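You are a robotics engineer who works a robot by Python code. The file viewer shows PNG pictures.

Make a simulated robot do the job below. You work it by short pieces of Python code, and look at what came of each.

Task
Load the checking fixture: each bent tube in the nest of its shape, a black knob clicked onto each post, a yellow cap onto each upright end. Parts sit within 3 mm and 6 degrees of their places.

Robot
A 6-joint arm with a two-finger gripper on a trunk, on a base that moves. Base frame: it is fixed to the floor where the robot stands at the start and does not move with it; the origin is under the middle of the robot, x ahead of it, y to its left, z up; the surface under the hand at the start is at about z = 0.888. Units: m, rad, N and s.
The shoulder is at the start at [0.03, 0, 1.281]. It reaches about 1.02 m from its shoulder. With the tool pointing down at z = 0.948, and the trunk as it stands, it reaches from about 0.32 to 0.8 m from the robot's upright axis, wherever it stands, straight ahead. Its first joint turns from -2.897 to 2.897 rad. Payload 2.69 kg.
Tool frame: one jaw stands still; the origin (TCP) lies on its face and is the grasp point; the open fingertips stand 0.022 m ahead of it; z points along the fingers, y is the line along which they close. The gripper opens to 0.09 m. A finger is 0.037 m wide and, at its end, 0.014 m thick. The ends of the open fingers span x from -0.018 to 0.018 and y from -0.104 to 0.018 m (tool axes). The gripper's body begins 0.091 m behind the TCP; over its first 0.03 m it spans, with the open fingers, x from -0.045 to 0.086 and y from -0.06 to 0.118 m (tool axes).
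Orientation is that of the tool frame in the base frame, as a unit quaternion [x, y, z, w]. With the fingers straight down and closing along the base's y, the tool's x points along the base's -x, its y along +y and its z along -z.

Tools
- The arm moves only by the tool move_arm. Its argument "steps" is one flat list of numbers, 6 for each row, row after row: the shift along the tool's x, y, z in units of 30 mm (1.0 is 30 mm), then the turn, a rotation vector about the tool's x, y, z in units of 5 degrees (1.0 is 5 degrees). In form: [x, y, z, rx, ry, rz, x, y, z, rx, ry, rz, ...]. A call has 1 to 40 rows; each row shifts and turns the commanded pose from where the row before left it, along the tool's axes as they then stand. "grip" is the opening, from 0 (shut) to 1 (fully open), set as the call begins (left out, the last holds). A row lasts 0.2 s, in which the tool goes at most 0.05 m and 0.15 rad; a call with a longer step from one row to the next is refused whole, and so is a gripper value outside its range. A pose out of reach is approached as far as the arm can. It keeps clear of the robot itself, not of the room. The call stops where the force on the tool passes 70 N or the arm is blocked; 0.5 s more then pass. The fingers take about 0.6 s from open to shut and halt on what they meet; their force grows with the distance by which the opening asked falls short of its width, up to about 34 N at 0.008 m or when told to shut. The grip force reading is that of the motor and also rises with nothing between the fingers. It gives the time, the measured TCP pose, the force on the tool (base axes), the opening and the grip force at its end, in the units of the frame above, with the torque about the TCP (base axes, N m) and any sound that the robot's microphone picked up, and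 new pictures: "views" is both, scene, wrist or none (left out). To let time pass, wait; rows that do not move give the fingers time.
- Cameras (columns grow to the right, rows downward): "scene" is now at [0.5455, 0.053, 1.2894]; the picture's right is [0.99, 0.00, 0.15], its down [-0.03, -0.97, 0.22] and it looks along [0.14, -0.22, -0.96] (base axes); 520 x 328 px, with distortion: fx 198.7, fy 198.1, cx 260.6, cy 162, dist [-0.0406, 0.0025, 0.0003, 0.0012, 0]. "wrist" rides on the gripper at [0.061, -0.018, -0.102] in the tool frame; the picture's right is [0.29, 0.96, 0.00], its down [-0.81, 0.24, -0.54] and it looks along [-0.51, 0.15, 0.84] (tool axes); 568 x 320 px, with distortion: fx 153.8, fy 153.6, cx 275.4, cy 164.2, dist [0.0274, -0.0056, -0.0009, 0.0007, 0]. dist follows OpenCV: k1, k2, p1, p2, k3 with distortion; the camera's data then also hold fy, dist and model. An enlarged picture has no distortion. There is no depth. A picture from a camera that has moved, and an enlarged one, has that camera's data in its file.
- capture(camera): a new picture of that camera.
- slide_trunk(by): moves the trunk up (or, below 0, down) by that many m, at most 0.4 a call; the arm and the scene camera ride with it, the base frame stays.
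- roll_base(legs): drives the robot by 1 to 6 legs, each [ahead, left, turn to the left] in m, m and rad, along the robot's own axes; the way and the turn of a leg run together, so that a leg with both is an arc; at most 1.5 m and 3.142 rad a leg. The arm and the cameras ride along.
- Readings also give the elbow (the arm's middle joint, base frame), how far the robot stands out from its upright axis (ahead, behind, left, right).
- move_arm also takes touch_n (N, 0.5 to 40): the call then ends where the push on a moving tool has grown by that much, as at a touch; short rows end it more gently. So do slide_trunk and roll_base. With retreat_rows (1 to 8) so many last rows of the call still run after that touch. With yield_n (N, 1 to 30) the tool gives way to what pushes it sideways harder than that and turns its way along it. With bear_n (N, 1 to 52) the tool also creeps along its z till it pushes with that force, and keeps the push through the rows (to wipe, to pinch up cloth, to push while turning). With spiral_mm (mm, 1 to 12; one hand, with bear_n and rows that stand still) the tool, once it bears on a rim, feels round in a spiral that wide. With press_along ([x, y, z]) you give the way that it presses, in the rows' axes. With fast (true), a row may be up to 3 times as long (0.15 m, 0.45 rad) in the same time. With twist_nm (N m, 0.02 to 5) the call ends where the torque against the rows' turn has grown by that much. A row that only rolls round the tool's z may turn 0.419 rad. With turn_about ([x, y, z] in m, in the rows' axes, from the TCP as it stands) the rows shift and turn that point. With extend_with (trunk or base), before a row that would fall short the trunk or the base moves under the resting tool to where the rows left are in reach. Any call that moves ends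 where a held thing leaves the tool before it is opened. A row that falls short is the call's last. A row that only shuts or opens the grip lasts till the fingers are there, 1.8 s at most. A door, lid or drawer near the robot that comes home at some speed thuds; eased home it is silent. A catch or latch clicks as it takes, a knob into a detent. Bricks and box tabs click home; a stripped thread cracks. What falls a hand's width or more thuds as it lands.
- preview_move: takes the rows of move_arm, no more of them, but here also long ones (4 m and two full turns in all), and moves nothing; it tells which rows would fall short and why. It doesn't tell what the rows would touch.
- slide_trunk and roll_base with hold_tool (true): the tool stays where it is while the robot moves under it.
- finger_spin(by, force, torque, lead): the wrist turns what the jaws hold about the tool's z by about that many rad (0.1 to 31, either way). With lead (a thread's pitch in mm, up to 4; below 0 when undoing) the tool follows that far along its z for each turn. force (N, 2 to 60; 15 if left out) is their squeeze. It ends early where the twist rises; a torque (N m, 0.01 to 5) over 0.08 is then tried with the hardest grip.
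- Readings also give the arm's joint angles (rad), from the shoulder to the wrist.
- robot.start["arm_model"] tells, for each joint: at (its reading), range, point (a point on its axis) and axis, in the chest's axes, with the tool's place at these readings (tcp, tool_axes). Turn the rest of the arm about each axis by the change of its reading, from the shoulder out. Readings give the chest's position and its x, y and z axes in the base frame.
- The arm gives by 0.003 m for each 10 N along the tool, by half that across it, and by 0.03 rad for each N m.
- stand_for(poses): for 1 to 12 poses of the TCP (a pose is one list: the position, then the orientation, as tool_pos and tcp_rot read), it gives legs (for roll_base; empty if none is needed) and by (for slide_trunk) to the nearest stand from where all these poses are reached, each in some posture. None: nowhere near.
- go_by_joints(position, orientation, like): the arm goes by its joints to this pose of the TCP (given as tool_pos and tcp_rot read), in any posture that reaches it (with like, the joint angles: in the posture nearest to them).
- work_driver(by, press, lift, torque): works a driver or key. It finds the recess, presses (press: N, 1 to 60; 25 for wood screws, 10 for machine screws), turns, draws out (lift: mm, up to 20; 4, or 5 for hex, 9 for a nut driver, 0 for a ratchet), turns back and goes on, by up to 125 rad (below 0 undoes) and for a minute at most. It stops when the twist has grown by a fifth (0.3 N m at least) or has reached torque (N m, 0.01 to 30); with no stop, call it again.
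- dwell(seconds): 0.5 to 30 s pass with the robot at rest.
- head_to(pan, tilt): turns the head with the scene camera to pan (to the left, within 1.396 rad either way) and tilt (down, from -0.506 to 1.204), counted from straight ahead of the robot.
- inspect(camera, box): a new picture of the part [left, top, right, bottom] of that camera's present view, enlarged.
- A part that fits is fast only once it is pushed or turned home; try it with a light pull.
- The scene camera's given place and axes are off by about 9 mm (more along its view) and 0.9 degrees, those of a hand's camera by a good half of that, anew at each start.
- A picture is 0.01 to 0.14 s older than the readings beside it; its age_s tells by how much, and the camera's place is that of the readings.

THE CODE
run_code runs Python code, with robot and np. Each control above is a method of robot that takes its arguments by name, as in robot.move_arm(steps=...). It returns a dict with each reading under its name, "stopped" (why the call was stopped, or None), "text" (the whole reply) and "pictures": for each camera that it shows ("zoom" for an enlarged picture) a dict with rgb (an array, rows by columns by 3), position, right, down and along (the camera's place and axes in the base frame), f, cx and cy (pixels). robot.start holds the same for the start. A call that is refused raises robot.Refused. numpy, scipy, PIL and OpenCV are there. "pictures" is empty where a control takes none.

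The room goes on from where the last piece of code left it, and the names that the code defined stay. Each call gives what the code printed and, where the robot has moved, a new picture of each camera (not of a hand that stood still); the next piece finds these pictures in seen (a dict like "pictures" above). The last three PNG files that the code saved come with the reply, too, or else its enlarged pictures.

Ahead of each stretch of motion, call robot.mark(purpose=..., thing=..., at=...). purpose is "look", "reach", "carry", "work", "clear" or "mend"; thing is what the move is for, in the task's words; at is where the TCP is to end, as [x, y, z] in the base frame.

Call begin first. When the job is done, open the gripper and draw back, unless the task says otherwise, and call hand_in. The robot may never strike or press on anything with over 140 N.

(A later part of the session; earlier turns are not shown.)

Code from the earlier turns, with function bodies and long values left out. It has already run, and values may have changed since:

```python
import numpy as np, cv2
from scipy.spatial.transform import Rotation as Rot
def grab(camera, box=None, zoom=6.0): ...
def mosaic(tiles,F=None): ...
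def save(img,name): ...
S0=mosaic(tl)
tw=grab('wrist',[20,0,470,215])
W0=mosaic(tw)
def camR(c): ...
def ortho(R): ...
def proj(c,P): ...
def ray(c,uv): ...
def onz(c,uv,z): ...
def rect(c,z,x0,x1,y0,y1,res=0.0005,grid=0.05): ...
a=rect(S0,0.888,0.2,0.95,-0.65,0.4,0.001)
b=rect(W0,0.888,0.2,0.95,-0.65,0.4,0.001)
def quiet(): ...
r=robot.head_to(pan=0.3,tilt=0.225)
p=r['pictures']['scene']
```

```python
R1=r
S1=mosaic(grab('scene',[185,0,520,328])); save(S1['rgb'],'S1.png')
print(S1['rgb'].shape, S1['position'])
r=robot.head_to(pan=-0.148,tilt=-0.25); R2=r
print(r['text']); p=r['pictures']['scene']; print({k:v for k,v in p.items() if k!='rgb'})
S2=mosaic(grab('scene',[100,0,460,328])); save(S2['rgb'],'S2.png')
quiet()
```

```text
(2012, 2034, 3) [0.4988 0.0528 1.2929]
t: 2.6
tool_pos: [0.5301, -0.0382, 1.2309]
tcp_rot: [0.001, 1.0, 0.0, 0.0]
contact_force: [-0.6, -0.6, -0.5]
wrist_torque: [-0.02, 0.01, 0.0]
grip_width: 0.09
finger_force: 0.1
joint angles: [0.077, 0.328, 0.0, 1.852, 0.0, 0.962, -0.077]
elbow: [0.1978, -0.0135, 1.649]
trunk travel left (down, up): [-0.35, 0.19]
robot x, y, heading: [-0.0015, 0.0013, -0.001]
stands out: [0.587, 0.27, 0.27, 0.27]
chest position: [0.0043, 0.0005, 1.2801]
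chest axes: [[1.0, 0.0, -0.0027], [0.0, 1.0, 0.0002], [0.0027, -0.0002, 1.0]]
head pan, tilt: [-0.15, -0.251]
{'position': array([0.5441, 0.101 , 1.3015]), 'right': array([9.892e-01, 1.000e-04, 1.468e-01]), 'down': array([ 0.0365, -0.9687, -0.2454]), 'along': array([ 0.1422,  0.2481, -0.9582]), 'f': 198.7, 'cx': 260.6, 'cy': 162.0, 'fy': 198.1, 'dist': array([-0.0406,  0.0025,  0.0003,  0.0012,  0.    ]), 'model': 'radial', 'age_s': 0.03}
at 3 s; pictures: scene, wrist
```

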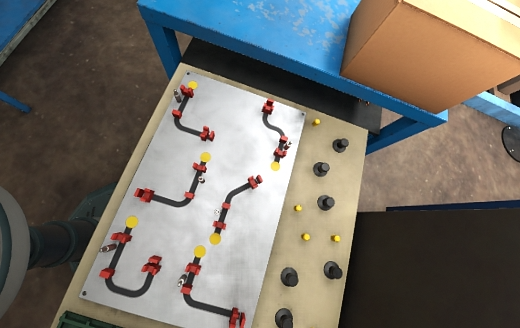

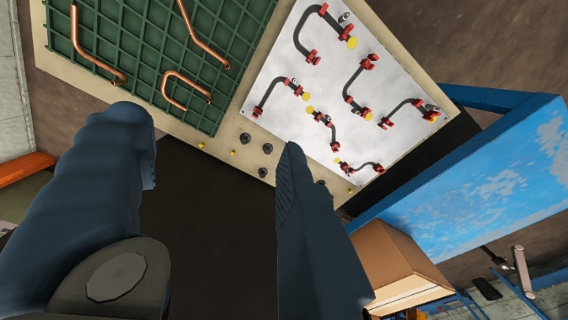

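View /workdir/runs/start0/S1.png

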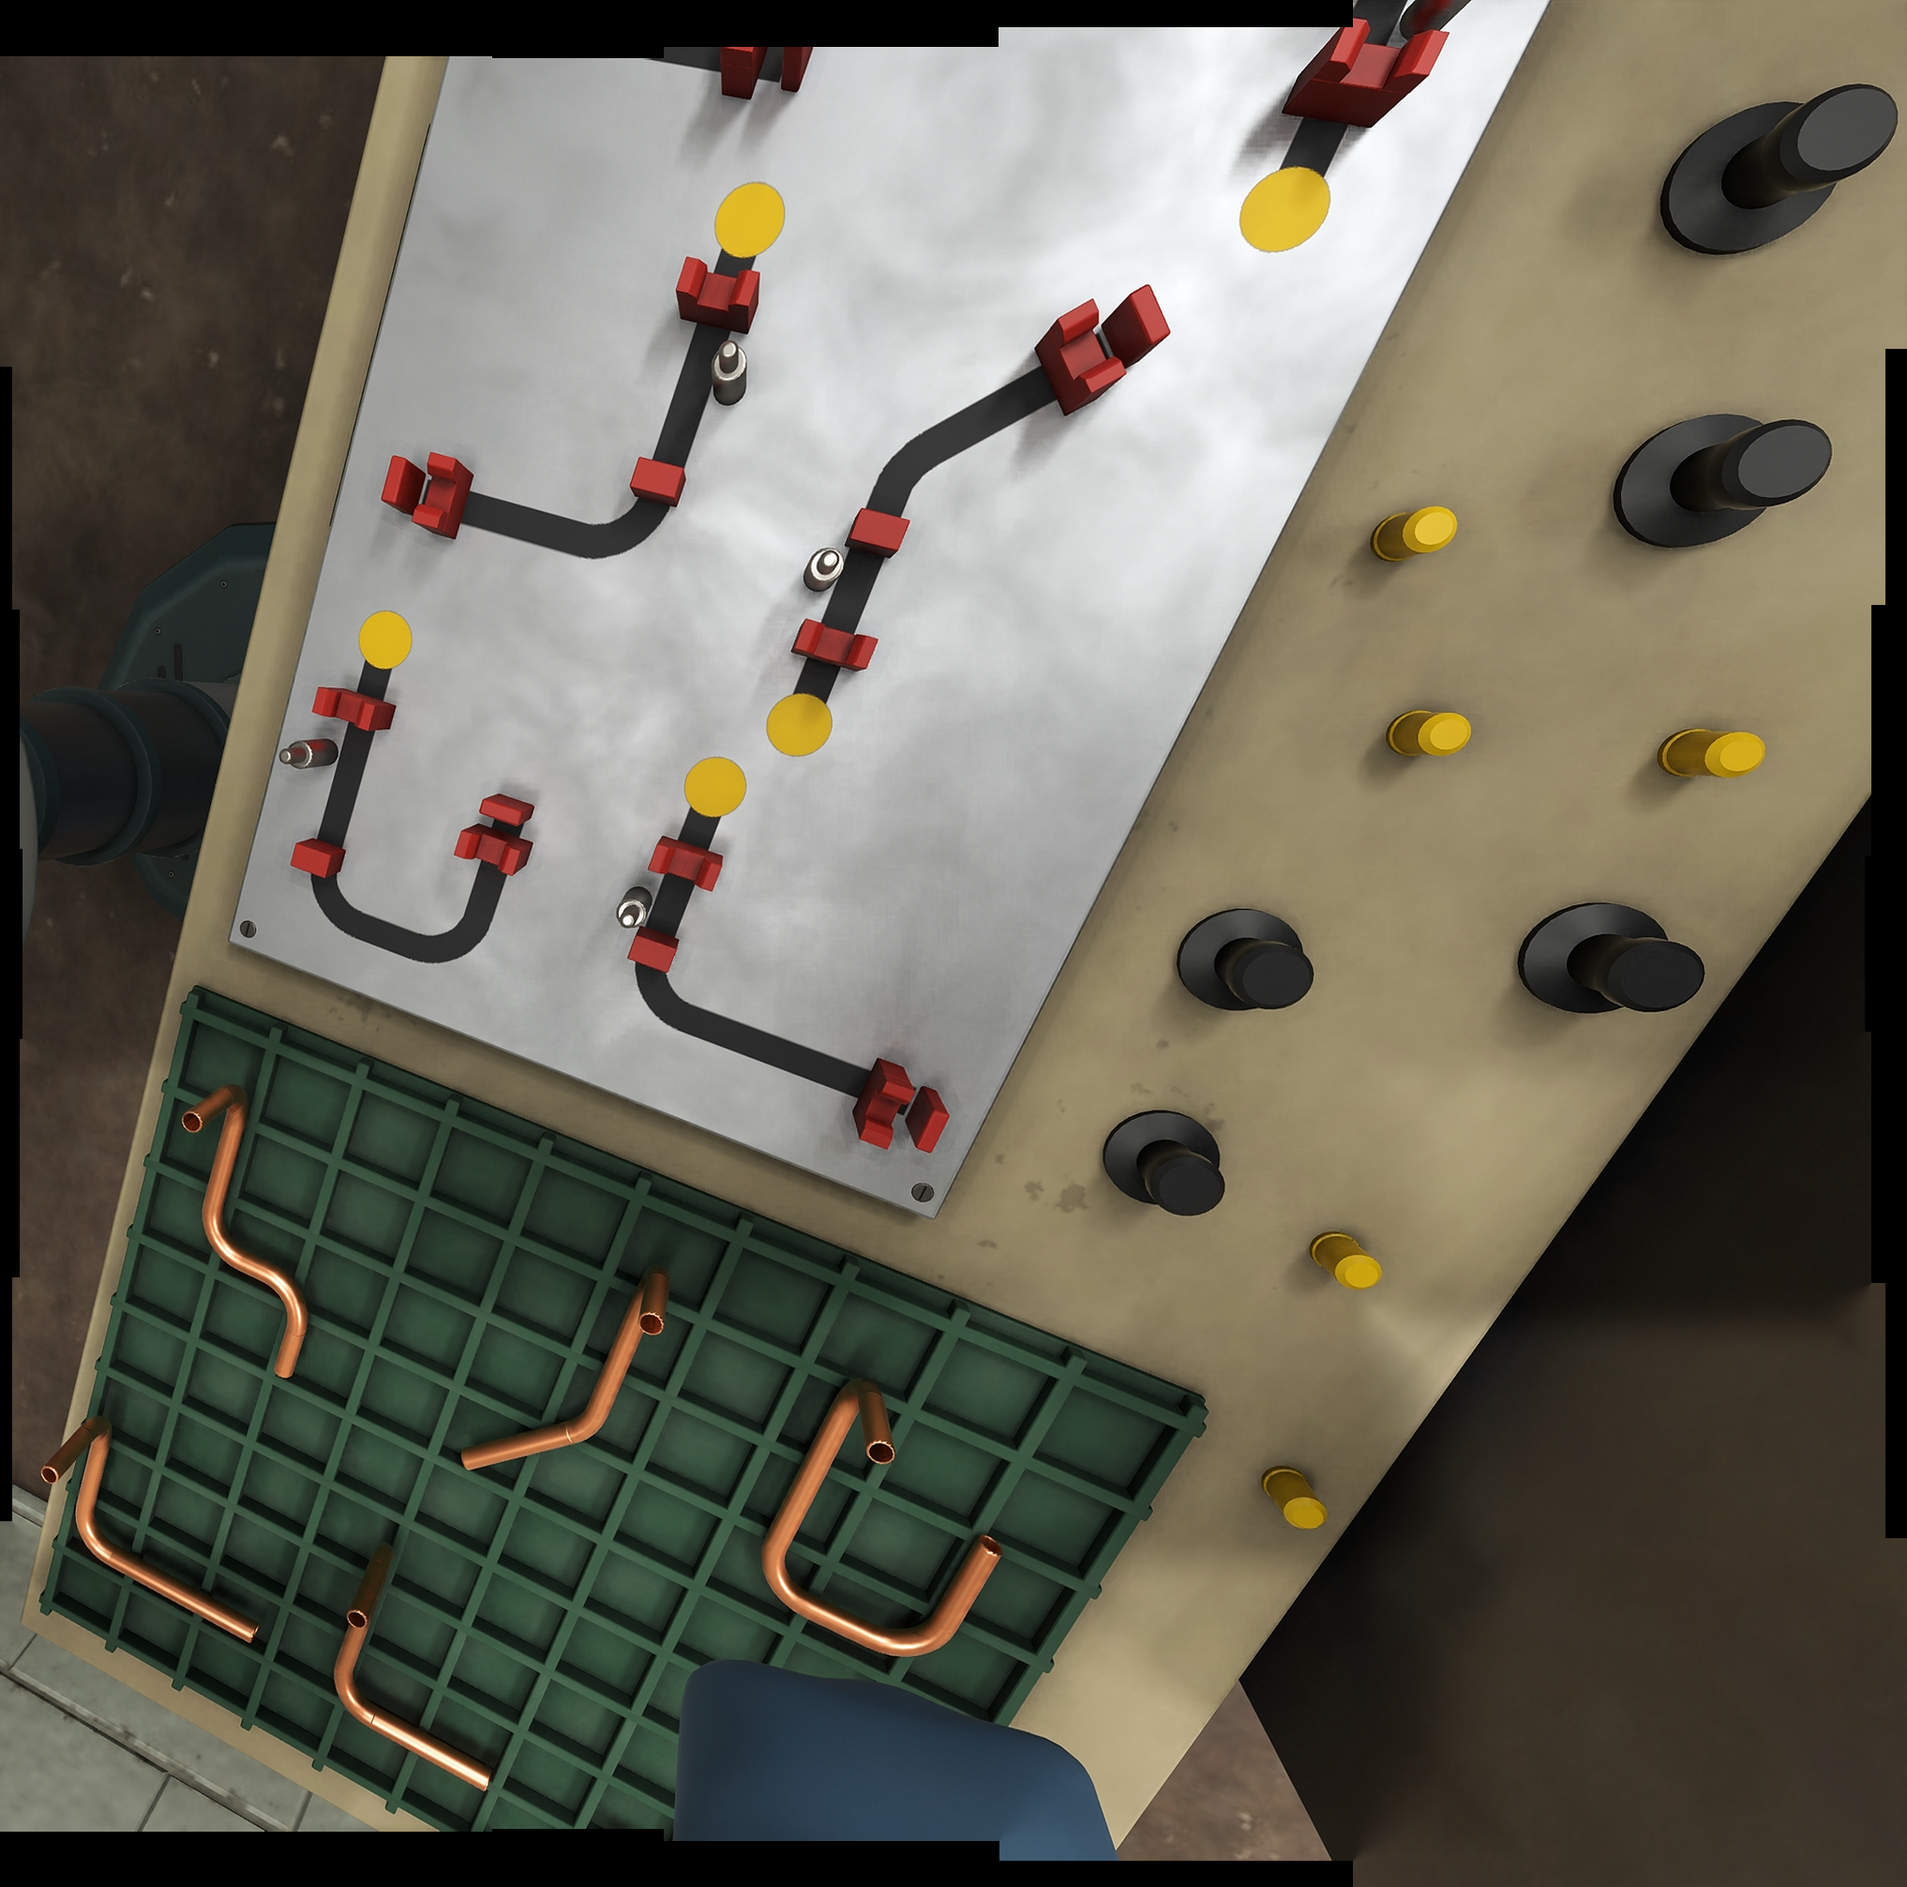

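View /workdir/runs/start0/S2.png

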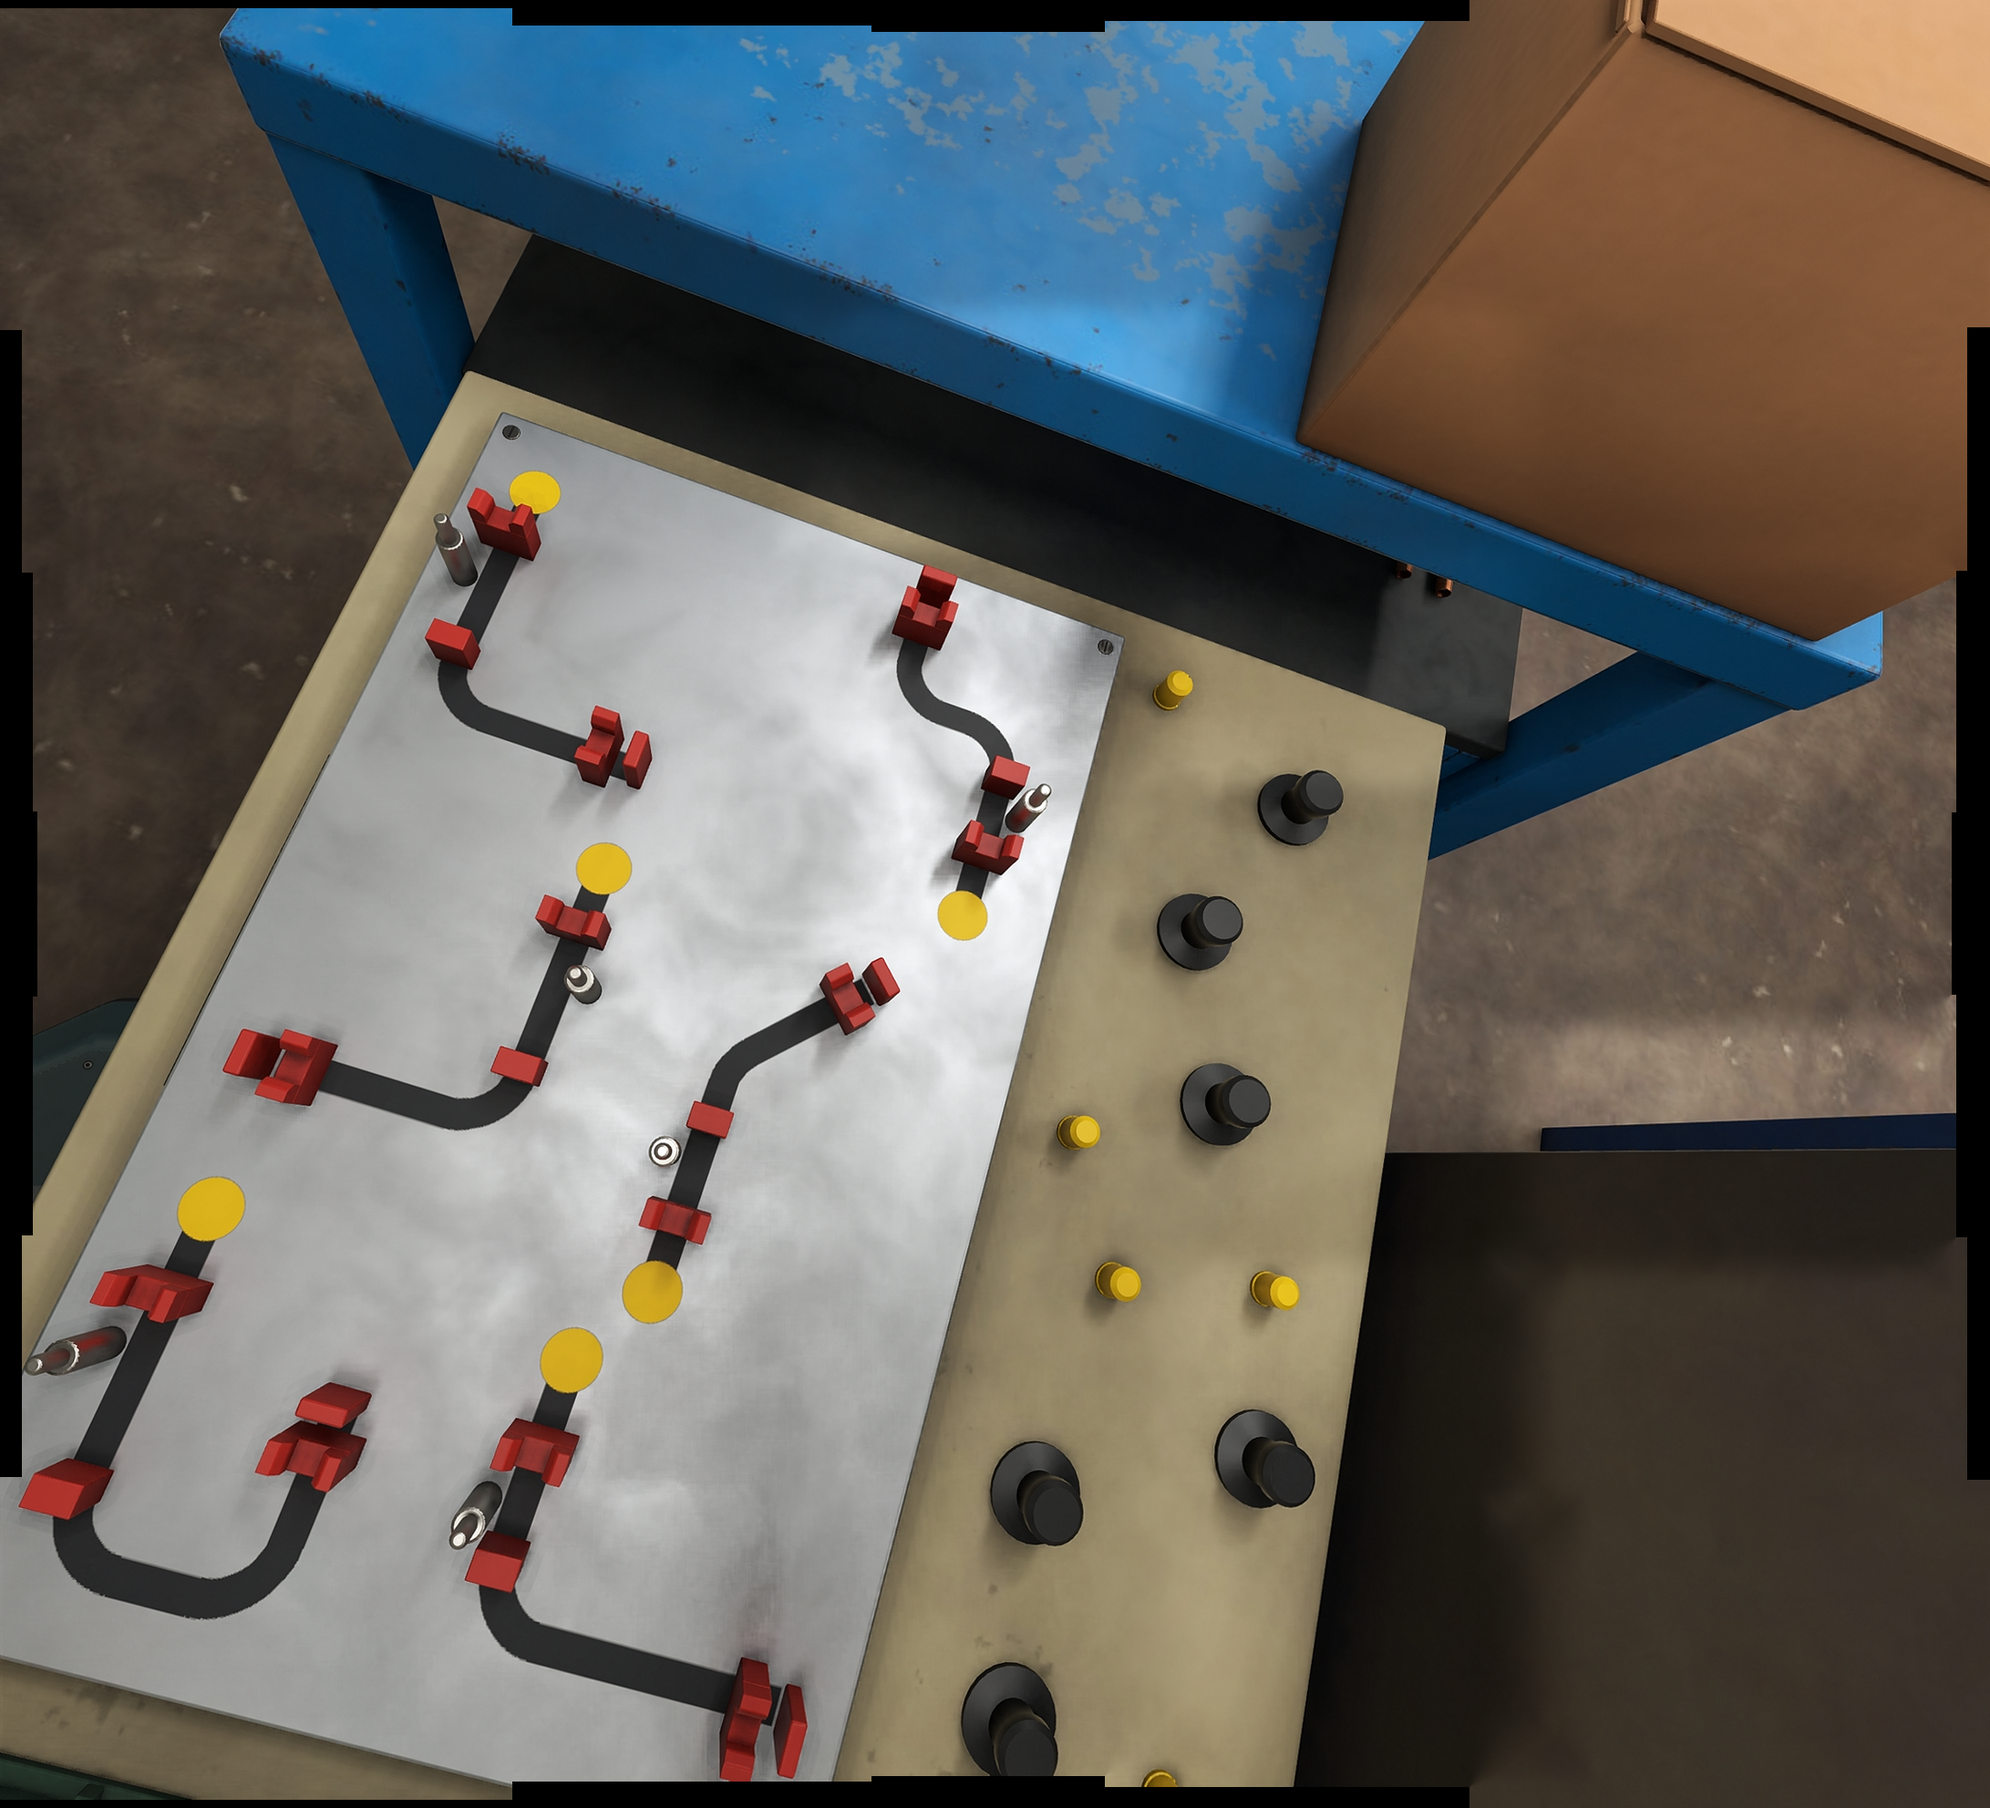

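```python
from scipy.optimize import least_squares
from scipy import ndimage as ndi
def ellipse_blobs(c,mask,amin=200):
    n,lab,st,cen=cv2.connectedComponentsWithStats(mask.astype(np.uint8))
    out=[]
    for i in range(1,n):
        if st[i,4]<amin: continue
        m=(lab==i).astype(np.uint8)
        cs,_=cv2.findContours(m,cv2.RETR_EXTERNAL,cv2.CHAIN_APPROX_NONE)
        ct=max(cs,key=len)[:,0,:].astype(float)
        out.append((cen[i],st[i,4],ct))
    return out
def ymask(c):
    hsv=cv2.cvtColor(c['rgb'],cv2.COLOR_RGB2HSV)
    return (hsv[...,0]>18)&(hsv[...,0]<32)&(hsv[...,1]>150)&(hsv[...,2]>90)
def fitcircle(P):
    A=np.c_[2*P[:,0],2*P[:,1],np.ones(len(P))]; b=(P[:,:2]**2).sum(1)
    s=np.linalg.lstsq(A,b,rcond=None)[0]; r=np.sqrt(s[2]+s[0]**2+s[1]**2)
    e=np.linalg.norm(P[:,:2]-s[:2],axis=1)-r
    return s[:2],r,e
for nm,c in [('S0',S0),('S1',S1),('S2',S2),('W0',W0)]:
    print(nm)
    for cen,a,ct in ellipse_blobs(c,ymask(c)):
        P=onz(c,ct,0.888); ce,rr,e=fitcircle(P)
        print('  ',cen.round(1),a,ce.round(4),round(rr,4),round(e.std()*1000,2))
```

```text
S0
   [861.4 205.9] 4494 [0.4914 0.2107] 0.0107 0.13
   [1335.6  288.6] 3550 [0.6422 0.1954] 0.0106 0.15
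   [1461.9  581.4] 1354 [0.689  0.1038] 0.0082 0.97
   [471.1 645.8] 4177 [0.3619 0.0788] 0.0108 0.12
   [978.9 747.4] 3232 [0.5191 0.0467] 0.0107 0.13
   [1487.9  750.5] 1388 [0.7026 0.0451] 0.0082 1.05
   [1654.8  764.5] 1541 [0.7696 0.0398] 0.0088 1.52
   [900.2 815.1] 3202 [0.4912 0.0238] 0.0107 0.15
   [1481.6 1197.7] 1251 [ 0.7099 -0.1323] 0.0092 1.55
   [1468.3 1405.7] 1234 [ 0.7094 -0.2269] 0.0098 1.85
S1
   [1370.3  222.3] 6334 [0.6389 0.1933] 0.0107 0.12
   [799.  234.7] 4447 [0.487  0.2083] 0.0108 0.13
   [1517.1  566.3] 2892 [0.686  0.1012] 0.0085 1.28
   [410.5 682.2] 2664 [0.357  0.0752] 0.0108 0.15
   [852.2 772.1] 3525 [0.5155 0.0434] 0.0108 0.12
   [1527.8  781.4] 3219 [0.6999 0.042 ] 0.0086 1.33
   [1829.5  802.9] 4424 [0.7677 0.037 ] 0.0091 1.79
   [762.3 839. ] 3198 [0.4875 0.0201] 0.0108 0.15
   [1438.2 1345.8] 2704 [ 0.7083 -0.1375] 0.0096 1.77
   [1387.9 1607.7] 1751 [ 0.7108 -0.2369] 0.008 1.4
S2
   [586.9 538.7] 1904 [0.4469 0.3868] 0.0103 0.87
   [1289.7  755.2] 1034 [0.7407 0.3116] 0.0091 1.97
   [661.9 952.7] 2600 [0.4881 0.2142] 0.0106 0.14
   [1055.6 1003.3] 2214 [0.6377 0.2   ] 0.0104 0.18
   [1186.5 1240.6] 1161 [0.685  0.1103] 0.0075 1.37
   [ 231.  1325.9] 3954 [0.3601 0.0822] 0.0108 0.12
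   [ 715.4 1416.4] 3436 [0.5167 0.0516] 0.0106 0.12
   [1228.5 1405.6] 1503 [0.6984 0.0521] 0.0082 0.99
   [1399.1 1415.4] 1682 [0.7647 0.0476] 0.0088 1.47
   [ 626.4 1491.9] 3726 [0.4892 0.0287] 0.0107 0.14
   [1273.3 1951.6] 503 [ 0.7043 -0.1168] 0.0044 1.28
W0
   [1961.1  252.1] 3359 [0.3784 0.0958] 0.011 0.15
   [1691.4  564.5] 2093 [0.5105 0.0401] 0.0109 0.2
   [1714.9  643.7] 1823 [0.539  0.0638] 0.0108 0.17
   [2065.2  687.4] 1620 [0.5096 0.2317] 0.0106 0.73
   [2437.5  712.4] 1010 [0.4681 0.4095] 0.0091 2.73
   [1064.2  858.2] 656 [ 0.7394 -0.2213] 0.0079 1.02
   [1252.5  902.8] 702 [ 0.7362 -0.1221] 0.0091 1.84
   [1877.4  948.6] 1010 [0.6654 0.2173] 0.0106 0.28
   [1957.8 1136.7] 403 [0.7742 0.3324] 0.0103 3.94
at 3 s; pictures: none, as the robot has not moved
```

```python
def tag(c,cam,r,name):
    c['cam']=cam; c['name']=name; c['rep_p']=np.array(c['position'],float); c['rep_R']=ortho(camR(c))
    c['tool_pos']=np.array(r['tool_pos']); c['tool_q']=np.array(r['tcp_rot']); c['head']=r['head pan, tilt']; return c
tag(S0,'scene',robot.start,'S0'); tag(W0,'wrist',robot.start,'W0'); tag(S1,'scene',R1,'S1'); tag(S2,'scene',R2,'S2')
VIEWS={c['name']:c for c in (S0,S1,S2,W0)}
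sift=cv2.SIFT_create(contrastThreshold=0.02)
def rectfeat(c,z=0.888,res=0.0004,box=(0.15,0.92,-0.62,0.5)):
    x0,x1,y0,y1=box
    im=rect(c,z,x0,x1,y0,y1,res,grid=0)
    xs=np.arange(x0,x1,res); ys=np.arange(y1,y0,-res)
    g=cv2.cvtColor(im,cv2.COLOR_RGB2GRAY)
    valid=cv2.erode((im.sum(2)>0).astype(np.uint8),np.ones((21,21),np.uint8))
    g=cv2.createCLAHE(2.0,(12,16)).apply(g)
    kp,de=sift.detectAndCompute(g,valid)
    P=np.array([[x0+k.pt[0]*res,y1-k.pt[1]*res,z] for k in kp]); 
    return dict(P=P,uv=proj(c,P),de=de,sz=np.array([k.size for k in kp])*res,ang=np.array([k.angle for k in kp]))
FE={n:rectfeat(c) for n,c in VIEWS.items()}
def matchpair(a,b,maxd=0.045):
    A,B=FE[a],FE[b]
    D=np.linalg.norm(A['P'][:,None,:2]-B['P'][None,:,:2],axis=2)
    dd=np.sqrt(np.maximum((A['de']**2).sum(1)[:,None]+(B['de']**2).sum(1)[None]-2*A['de']@B['de'].T,0))
    dd[D>maxd]=1e9
    j=dd.argmin(1); s=np.sort(dd,1)[:,:2]
    ok=(s[:,0]<0.7*s[:,1])&(s[:,0]<220)&(dd.argmin(0)[j]==np.arange(len(j)))&(A['sz']<0.012)
    i=np.where(ok)[0]; return i,j[i]
import itertools
MP={}
for a,b in itertools.combinations(VIEWS,2):
    i,j=matchpair(a,b); MP[a,b]=(i,j); d=FE[b]['P'][j]-FE[a]['P'][i]
    print(a,b,len(FE[a]['P']),len(i),np.median(d,0).round(4))
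```

```text
S0 S1 5441 892 [-0.004  -0.0059  0.    ]
S0 S2 5441 329 [-0.0027  0.0046  0.    ]
S0 W0 5441 291 [0.0204 0.0083 0.    ]
S1 S2 5819 204 [0.0011 0.0072 0.    ]
S1 W0 5819 289 [0.0233 0.0168 0.    ]
S2 W0 3279 155 [0.024  0.0177 0.    ]
at 3 s; pictures: none, as the robot has not moved
```

```python
PAIRS={k:(FE[k[0]]['uv'][v[0]],FE[k[1]]['uv'][v[1]]) for k,v in MP.items()}
MOUNT={'wrist':np.zeros(6),'scene':np.zeros(6)}
def setpose(c,m=None,d=None):
    if m is None: m=MOUNT[c['cam']]
    if d is None: d=c.get('delta',np.zeros(6))
    R=Rot.from_rotvec(d[3:]).as_matrix()@c['rep_R']@Rot.from_rotvec(m[3:]).as_matrix()
    c['position']=c['rep_p']+c['rep_R']@m[:3]+d[:3]; c['right'],c['down'],c['along']=R.T; return c
DISC0={'U':(0.37,0.088),'La':(0.50,0.032),'V':(0.53,0.055),'Lb':(0.50,0.22),'Z':(0.655,0.205),'Lc':(0.457,0.398)}
OBS=[]  # (view, landmark, uv)
def disc_obs(c,guess,tol=0.022,z=0.888):
    out={}
    g=c['rgb'].astype(np.float32); yel=(g[...,0]+g[...,1])/2-g[...,2]
    for cen,a,ct in ellipse_blobs(c,ymask(c)):
        P=onz(c,ct,z); ce,rr,e=fitcircle(P)
        if not(0.0095<rr<0.012) or e.std()>0.0003: continue
        k=min(guess,key=lambda k:np.linalg.norm(np.array(guess[k][:2])-ce))
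        if np.linalg.norm(np.array(guess[k][:2])-ce)<tol: out[k]=proj(c,np.r_[ce,z])
    return out
for n,c in VIEWS.items():
    sh=np.array([0.01,0.009]) if n=='W0' else np.array([-0.011,-0.009])
    o=disc_obs(c,{k:np.array(v)+sh for k,v in DISC0.items()},0.012); print(n,list(o))
    for k,uv in o.items(): OBS.append((n,'d'+k,uv))
LM={'d'+k:np.r_[v,0.888] for k,v in DISC0.items()}
def BA(sig_p=0.0004,sig_r=0.001,zprior=0.004,verbose=True,maxn=150,extra=None):
    names=list(VIEWS); lms=sorted({o[1] for o in OBS})
    rs=np.random.RandomState(0)
    prs={}
    for k,(a,b) in PAIRS.items():
        if k[0] in VIEWS and k[1] in VIEWS and len(a):
            i=rs.permutation(len(a))[:maxn]; prs[k]=(a[i],b[i])
    x0=np.concatenate([MOUNT['wrist'],MOUNT['scene'],[np.mean([LM[l][2] for l in lms if l[0]=='d'])]]+[VIEWS[n].get('delta',np.zeros(6)) for n in names]+[LM[l] for l in lms])
    nv=len(names)
    def unpack(x):
        M={'wrist':x[:6],'scene':x[6:12]}; D={n:x[13+6*i:19+6*i] for i,n in enumerate(names)}
        L={l:x[13+6*nv+3*i:16+6*nv+3*i] for i,l in enumerate(lms)}; return M,x[12],D,L
    def res(x,parts=False):
        M,zp,D,L=unpack(x); C={}
        for n in names:
            c=VIEWS[n]; m=M[c['cam']]; d=D[n]
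            C[n]=(c['rep_p']+c['rep_R']@m[:3]+d[:3],Rot.from_rotvec(d[3:]).as_matrix()@c['rep_R']@Rot.from_rotvec(m[3:]).as_matrix(),c['f'],c['cx'],c['cy'])
        def rr(n,uv):
            p,R,f,cx,cy=C[n]; d=np.c_[(uv[:,0]-cx)/f,(uv[:,1]-cy)/f,np.ones(len(uv))]@R.T; return d/np.linalg.norm(d,axis=1,keepdims=True)
        e1=[]
        for (a,b),(ua,ub) in prs.items():
            ra,rb=rr(a,ua),rr(b,ub); t=C[b][0]-C[a][0]; t=t/np.linalg.norm(t)
            na=np.cross(t,ra); nb=np.cross(t,rb)
            e1.append((na*rb).sum(1)/np.sqrt((na**2).sum(1)+(nb**2).sum(1))*1000/0.7)
        e1=np.concatenate(e1) if e1 else np.zeros(0)
        e1r=np.sign(e1)*np.sqrt(2*np.log1p(e1**2/2)) *0.6
        e2=[]
        for n,l,uv in OBS:
            p,R,f,cx,cy=C[n]; q=(L[l]-p)@R; e2.append([(f*q[0]/q[2]+cx-uv[0]),(f*q[1]/q[2]+cy-uv[1])])
        e2=np.array(e2)
        pri=[M['wrist'][:3]/0.004,M['wrist'][3:]/0.006,M['scene'][:3]/0.007,M['scene'][3:]/0.01,[(zp-0.888)/zprior]]
        for n in names: pri+= [D[n][:3]/sig_p,D[n][3:]/sig_r]
        pri.append([(L[l][2]-zp)/0.00005 for l in lms if l[0]=='d'])
        if extra: pri.append(extra(M,zp,D,L,C))
        if parts: return e1,e2
        return np.concatenate([e1r,e2.ravel()/0.5]+[np.ravel(p) for p in pri])
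    s=least_squares(res,x0,x_scale=1e-3,method='lm')
    M,zp,D,L=unpack(s.x); MOUNT.update({k:v.copy() for k,v in M.items()})
    for n in names: VIEWS[n]['delta']=D[n].copy(); setpose(VIEWS[n])
    LM.update({k:v.copy() for k,v in L.items()})
    cov=np.linalg.pinv(s.jac.T@s.jac); sd=np.sqrt(np.diag(cov))
    if verbose:
        e1,e2=res(s.x,True)
        print('cost',round(s.cost,1),'epi med',np.median(abs(e1)).round(2),'lm rms',np.sqrt((e2**2).mean()).round(2))
        for i,k in enumerate(['wrist','scene']): print(k,(M[k]*1000).round(1),'+-',(sd[6*i:6*i+6]*1000).round(1))
        print('zp',round(zp,4),'+-',sd[12].round(4))
        for n in names: print(' ',n,(D[n]*1000).round(1))
        for i,l in enumerate(lms): print(' ',l,L[l].round(4),(sd[13+6*nv+3*i:16+6*nv+3*i]*1000).round(1))
    return zp
ZP=BA()
```

```text
S0 ['Lb', 'Z', 'U', 'V', 'La']
S1 ['Z', 'Lb', 'U', 'V', 'La']
S2 ['Lb', 'Z', 'U', 'V', 'La']
W0 ['U', 'La', 'V', 'Z']
cost 460.3 epi med 0.61 lm rms 0.12
wrist [-5.5 -7.3 -0.5  1.2  9.  -7.1] +- [1.6 1.4 1.2 2.4 2.4 2.1]
scene [  9.   -8.3  -9.4   4.2  14.5 -11.3] +- [1.2 1.2 1.1 2.3 2.1 1.9]
zp 0.8904 +- 0.0038
  S0 [-0.1 -0.   0.  -0.   0.1 -0. ]
  S1 [ 0.1  0.1  0.   0.4  0.2 -0.3]
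  S2 [ 0.1  0.1 -0.1 -0.4 -0.5  0. ]
  W0 [-0.  -0.1 -0.   0.1  0.1  0.3]
  dLa [0.5033 0.0336 0.8903] [1.6 1.7 3.8]
  dLb [0.5006 0.2232 0.8903] [1.7 2.3 3.8]
  dU [0.372  0.0873 0.8904] [2.1 1.7 3.8]
  dV [0.5312 0.0573 0.8904] [1.6 1.7 3.8]
  dZ [0.6543 0.2105 0.8903] [2.  2.2 3.8]
at 3 s; pictures: none, as the robot has not moved
```

```python
def tri(obs):
    A=np.zeros((3,3)); b=np.zeros(3)
    for c,uv in obs:
        d=ray(c,uv); M=np.eye(3)-np.outer(d,d); A+=M; b+=M@c['position']
    P=np.linalg.solve(A,b); return P,[round(float(np.linalg.norm(proj(c,P)-uv)),1) for c,uv in obs]
k0=2055/1960; k1=2034/1932; k2=2183/2016; kw=2659/2576
def T(name,s0=None,s1=None,s2=None,w=None):
    o=[(c,np.array(u)*k) for c,u,k in ((S0,s0,k0),(S1,s1,k1),(S2,s2,k2),(W0,w,kw)) if u is not None]
    P,e=tri(o); print(name,P.round(4),e); return P
G={}
G['topV']=T('topV',(846,1333),(660,1340),None,(1182,379))
G['topU']=T('topU',(1076,1397),(892,1470),None,(1067,577))
G['topLb']=T('topLb',(1134,1805),None,None,(532,477))
G['topZ']=T('topZ',(230,1228),(194,1136))
G['topL1']=T('topL1',(60,1742),(50,1493))
T('endU',(1189,1451),(1003,1563),None,(948,627))
T('postU',(311,755),(289,766),(34,1382),(1876,82))
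T('postLa',(772,921),(636,933),(464,1560),(1577,460))
T('postV',(930,550),(841,567),(671,1166),(1783,686))
T('postLb',(803,327),(738,353),(583,986),(1950,651))
T('postZ',(1392,70),None,(1059,800),(1892,1014))
T('postLc',None,None,(446,525),(2403,629))
T('knob1',(1295,1103),(1204,1201),None,(1278,806))
T('knob2',(1333,921),(1293,988),(1069,1535),(1414,865))
T('knob3',(1561,895),(1684,988),(1306,1496),(1385,1006))
T('knob4',(1585,518),(1808,464),(1264,1114))
T('knob5',(1595,283),(1871,129),(1236,930))
T('knob6',(1757,94),None,(1337,801))
T('cap1',(1406,1350),(1323,1533),None,(1028,832))
T('cap2',(1418,1149),(1379,1289),None,(1212,879))
T('cap3',(1588,730),(1764,762),(1302,1309))
T('cap4',(1425,716),(1468,742),(1141,1301))
T('cap5',(1397,550),(1454,533),(1099,1145))
T('cap6',None,None,(1196,690),(1900,1103))
T('padLa',(810,951),(659,966),(500,1588),(1526,460))
T('padV',(980,522),(894,534),(719,1131),(1775,711))
T('padLb',(752,449),(666,482),(522,1079),(1890,565))
T('screw1',(301,973),(251,941)); T('screw2',(1097,1148),(934,1208),None,(1272,636)); T('screw3',None,None,(517,437),(2427,681)); T('screw4',None,None,(1119,655),(1952,1066))
T('stain',(1221,1131),(1087,1214),None,(1257,733))
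T('matcorner',(1333,1277),(1218,1415),None,(1101,787))
T('bluecorner',None,None,(224,35),None) if 0 else None
```

```text
topV [ 0.496  -0.1603  0.9434] [0.3, 0.6, 0.7]
topU [ 0.5784 -0.1955  0.9424] [0.1, 0.3, 0.3]
topLb [ 0.6021 -0.3937  0.9429] [0.2, 0.2]
topZ [ 0.3062 -0.1074  0.9407] [0.3, 0.2]
topL1 [ 0.2248 -0.296   0.9424] [0.6, 0.4]
endU [ 0.6324 -0.2642  0.8923] [0.7, 0.9, 0.2]
postU [0.3457 0.0427 0.9302] [0.7, 1.2, 0.2, 1.1]
postLa [ 0.4777 -0.0114  0.9316] [0.6, 0.7, 0.4, 0.5]
postV [0.5337 0.1089 0.9311] [0.7, 0.5, 0.4, 0.7]
postLb [0.4982 0.1722 0.9299] [0.5, 1.0, 1.0, 0.7]
postZ [0.6809 0.2569 0.9285] [1.9, 1.2, 0.3]
postLc [0.4312 0.3544 0.9306] [0.5, 0.5]
knob1 [ 0.6718 -0.0971  0.9021] [0.6, 1.7, 0.5]
knob2 [ 0.684  -0.0209  0.903 ] [1.0, 5.0, 2.5, 1.6]
knob3 [ 0.7799 -0.012   0.9024] [0.5, 7.0, 1.5, 2.3]
knob4 [0.772  0.1318 0.9083] [1.3, 1.6, 0.4]
knob5 [0.7672 0.2103 0.9069] [1.6, 0.2, 1.3]
knob6 [0.82   0.2725 0.9095] [1.6, 1.3]
cap1 [ 0.7315 -0.2229  0.892 ] [0.5, 1.4, 1.0]
cap2 [ 0.7297 -0.1241  0.8941] [0.3, 2.6, 1.3]
cap3 [0.7881 0.0543 0.8971] [1.3, 1.8, 0.7]
cap4 [0.718  0.0586 0.8992] [0.4, 0.2, 0.3]
cap5 [0.7024 0.1185 0.901 ] [1.3, 1.6, 0.8]
cap6 [0.765  0.3332 0.8884] [0.5, 0.3]
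padLa [ 0.4849 -0.0284  0.9056] [1.1, 1.5, 0.4, 0.4]
padV [0.5499 0.1218 0.9067] [0.6, 2.7, 1.1, 0.6]
padLb [0.4759 0.1412 0.9032] [3.4, 2.2, 3.0, 1.2]
screw1 [ 0.3093 -0.0356  0.891 ] [0.6, 0.5]
screw2 [ 0.5914 -0.1177  0.8909] [0.5, 0.4, 0.2]
screw3 [0.4437 0.4293 0.8897] [1.1, 1.2]
screw4 [0.7274 0.3482 0.888 ] [0.4, 0.3]
stain [ 0.6456 -0.1173  0.8795] [1.0, 0.5, 0.5]
matcorner [ 0.6998 -0.1915  0.8787] [0.6, 2.0, 0.6]
at 3 s; pictures: none, as the robot has not moved
```

```python
def crop(c,P,half=0.03,out=400,gamma=1.0):
    """virtual pinhole looking straight at P, with up = base z"""
    P=np.asarray(P,float); a=P-c['position']; D=np.linalg.norm(a); a/=D
    r=np.cross(a,[0,0,1.]); 
    if np.linalg.norm(r)<0.05: r=np.cross(a,[1,0,0.])
    r/=np.linalg.norm(r); d=np.cross(a,r)
    v=dict(position=np.array(c['position']),right=r,down=d,along=a,f=out/2/(half/D),cx=out/2,cy=out/2)
    U,V=np.meshgrid(np.arange(out),np.arange(out))
    uv=proj(c,c['position']+ray(v,np.stack([U,V],-1))).astype(np.float32)
    im=cv2.remap(c['rgb'],uv[...,0],uv[...,1],cv2.INTER_CUBIC)
    if gamma!=1: im=(255*(im/255.)**gamma).astype(np.uint8)
    v['rgb']=im; return v
def sheet(ims,n=4):
    ims=[i['rgb'] if isinstance(i,dict) else i for i in ims]
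    while len(ims)%n: ims.append(np.zeros_like(ims[0]))
    return np.vstack([np.hstack(ims[i:i+n]) for i in range(0,len(ims),n)])
save(sheet([crop(S0,[0.82,0.2725,0.893],0.028,gamma=0.6),crop(S1,[0.767,0.21,0.893],0.028,gamma=0.6),crop(W0,[0.78,-0.012,0.893],0.028,gamma=0.6),crop(S2,[0.765,0.333,0.885],0.018),
 crop(S1,[0.788,0.054,0.888],0.018),crop(S2,[0.431,0.354,0.912],0.028),crop(W0,[0.431,0.354,0.912],0.028),crop(S2,[0.447,0.375,0.905],0.028),
 crop(S1,[0.61,0.175,0.905],0.028),crop(S0,[0.39,0.135,0.905],0.028),crop(S0,[0.2248,-0.296,0.915],0.04),crop(W0,[0.60,-0.394,0.915],0.04)]),'a.png')
```

```text
at 3 s; pictures: a.png
```

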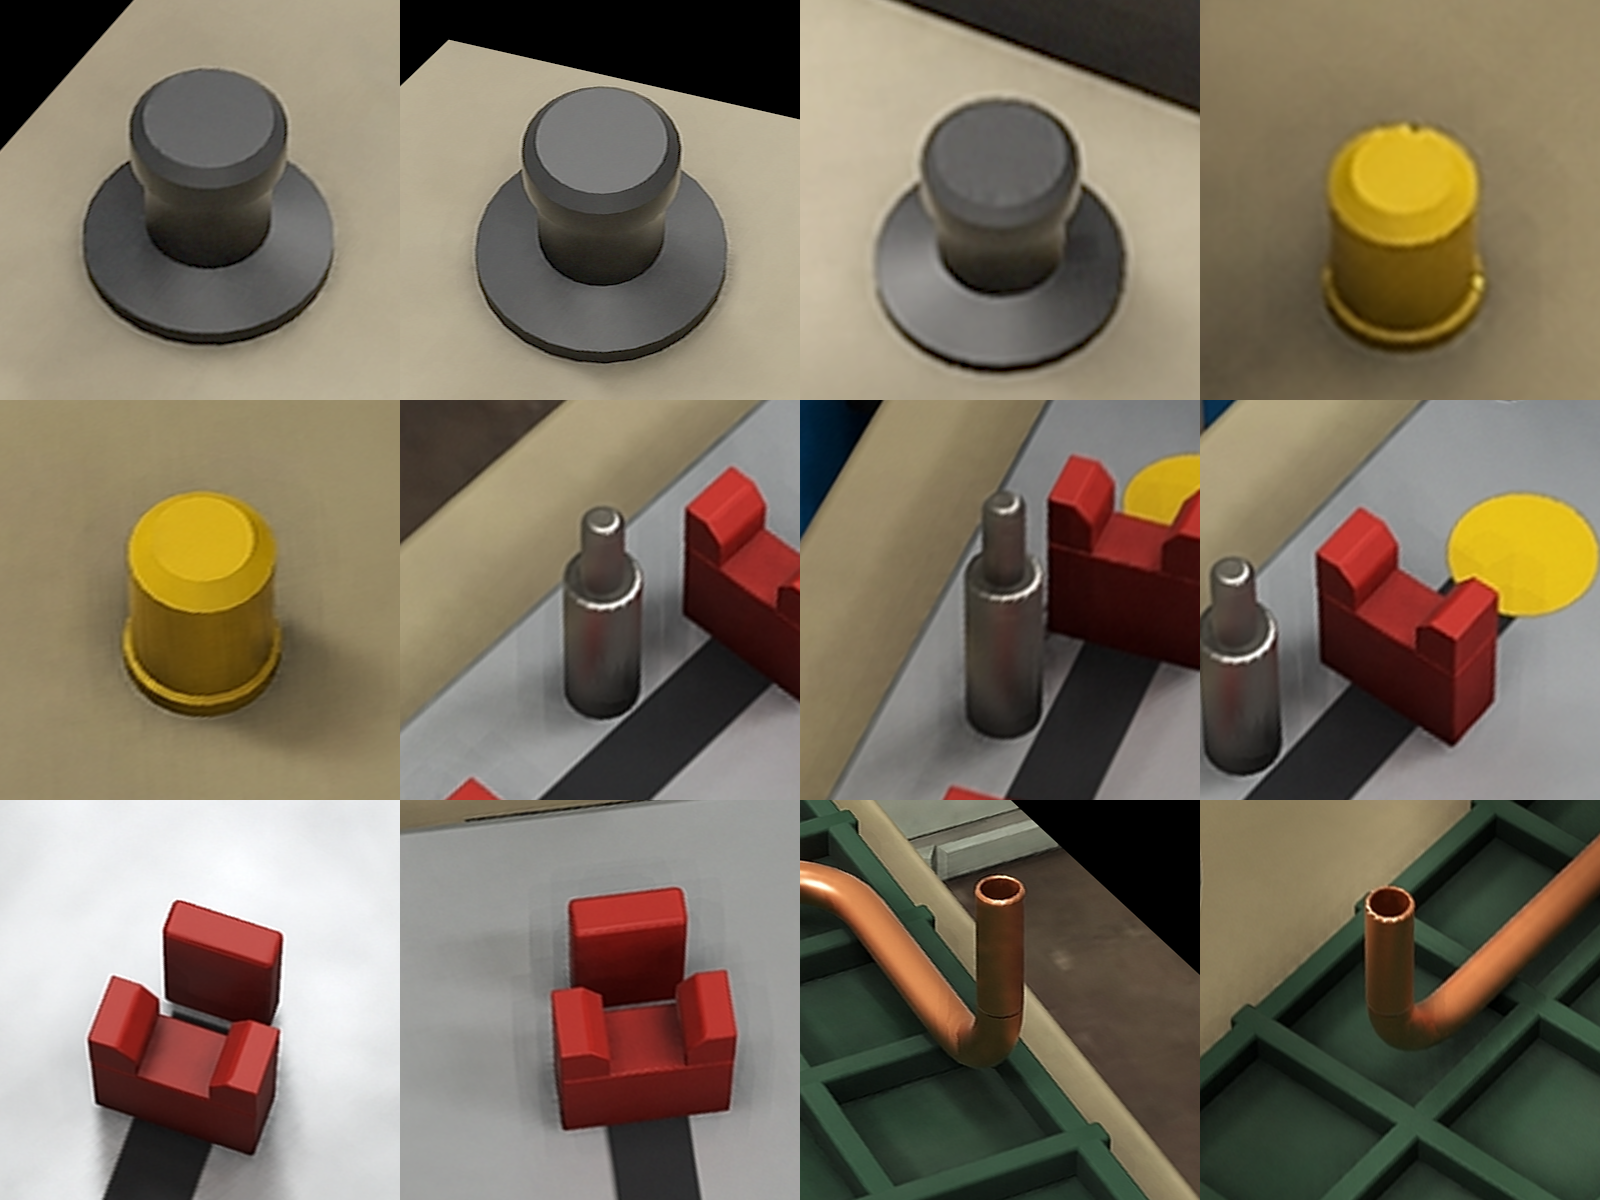

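```python
s1=np.array([0.3093,-0.0356]); s2=np.array([0.5914,-0.1177]); s3=np.array([0.4437,0.4293]); s4=np.array([0.7274,0.3482])
print(np.degrees([np.arctan2(*(s2-s1)[::-1]),np.arctan2(*(s4-s3)[::-1]),np.arctan2(*(s3-s1)[::-1])-np.pi/2,np.arctan2(*(s4-s2)[::-1])-np.pi/2]))
YAW=np.radians(-16.15); O=s1.copy()
def rot2(a): return np.array([[np.cos(a),-np.sin(a)],[np.sin(a),np.cos(a)]])
def f2b(uv): return np.asarray(uv)@rot2(YAW).T+O
def b2f(xy): return (np.asarray(xy)[...,:2]-O)@rot2(YAW)
def rectf(c,z,u0,u1,v0,v1,res=0.0004,grid=0.05):
    us=np.arange(u0,u1,res); vs=np.arange(v1,v0,-res); U,V=np.meshgrid(us,vs)
    xy=f2b(np.stack([U,V],-1)); uv=proj(c,np.concatenate([xy,np.full(U.shape+(1,),z)],-1)).astype(np.float32)
    im=cv2.remap(c['rgb'],uv[...,0],uv[...,1],cv2.INTER_LINEAR)
    if grid:
        for g in np.arange(np.ceil(u0/grid)*grid,u1,grid):
            u=int(round((g-u0)/res)); cv2.line(im,(u,0),(u,10),(0,255,255),1); cv2.putText(im,f'{g:.2f}',(u+2,20),0,0.4,(0,255,255),1)
        for g in np.arange(np.ceil(v0/grid)*grid,v1,grid):
            v=int(round((v1-g)/res)); cv2.line(im,(0,v),(10,v),(0,255,255),1); cv2.putText(im,f'{g:.2f}',(12,v+4),0,0.4,(0,255,255),1)
    return im
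save(np.hstack([rectf(S2,ZP,-0.03,0.32,-0.02,0.51),rectf(W0,ZP,-0.03,0.32,-0.02,0.51)]),'a.png')
save(np.hstack([rectf(S1,0.8925,-0.03,0.45,-0.42,-0.02,0.0005),rectf(W0,0.8925,-0.03,0.45,-0.42,-0.02,0.0005)]),'b.png')
```

```text
[-16.22666237 -15.95339773 -16.12428708 -16.27295431]
at 3 s; pictures: a.png, b.png
```

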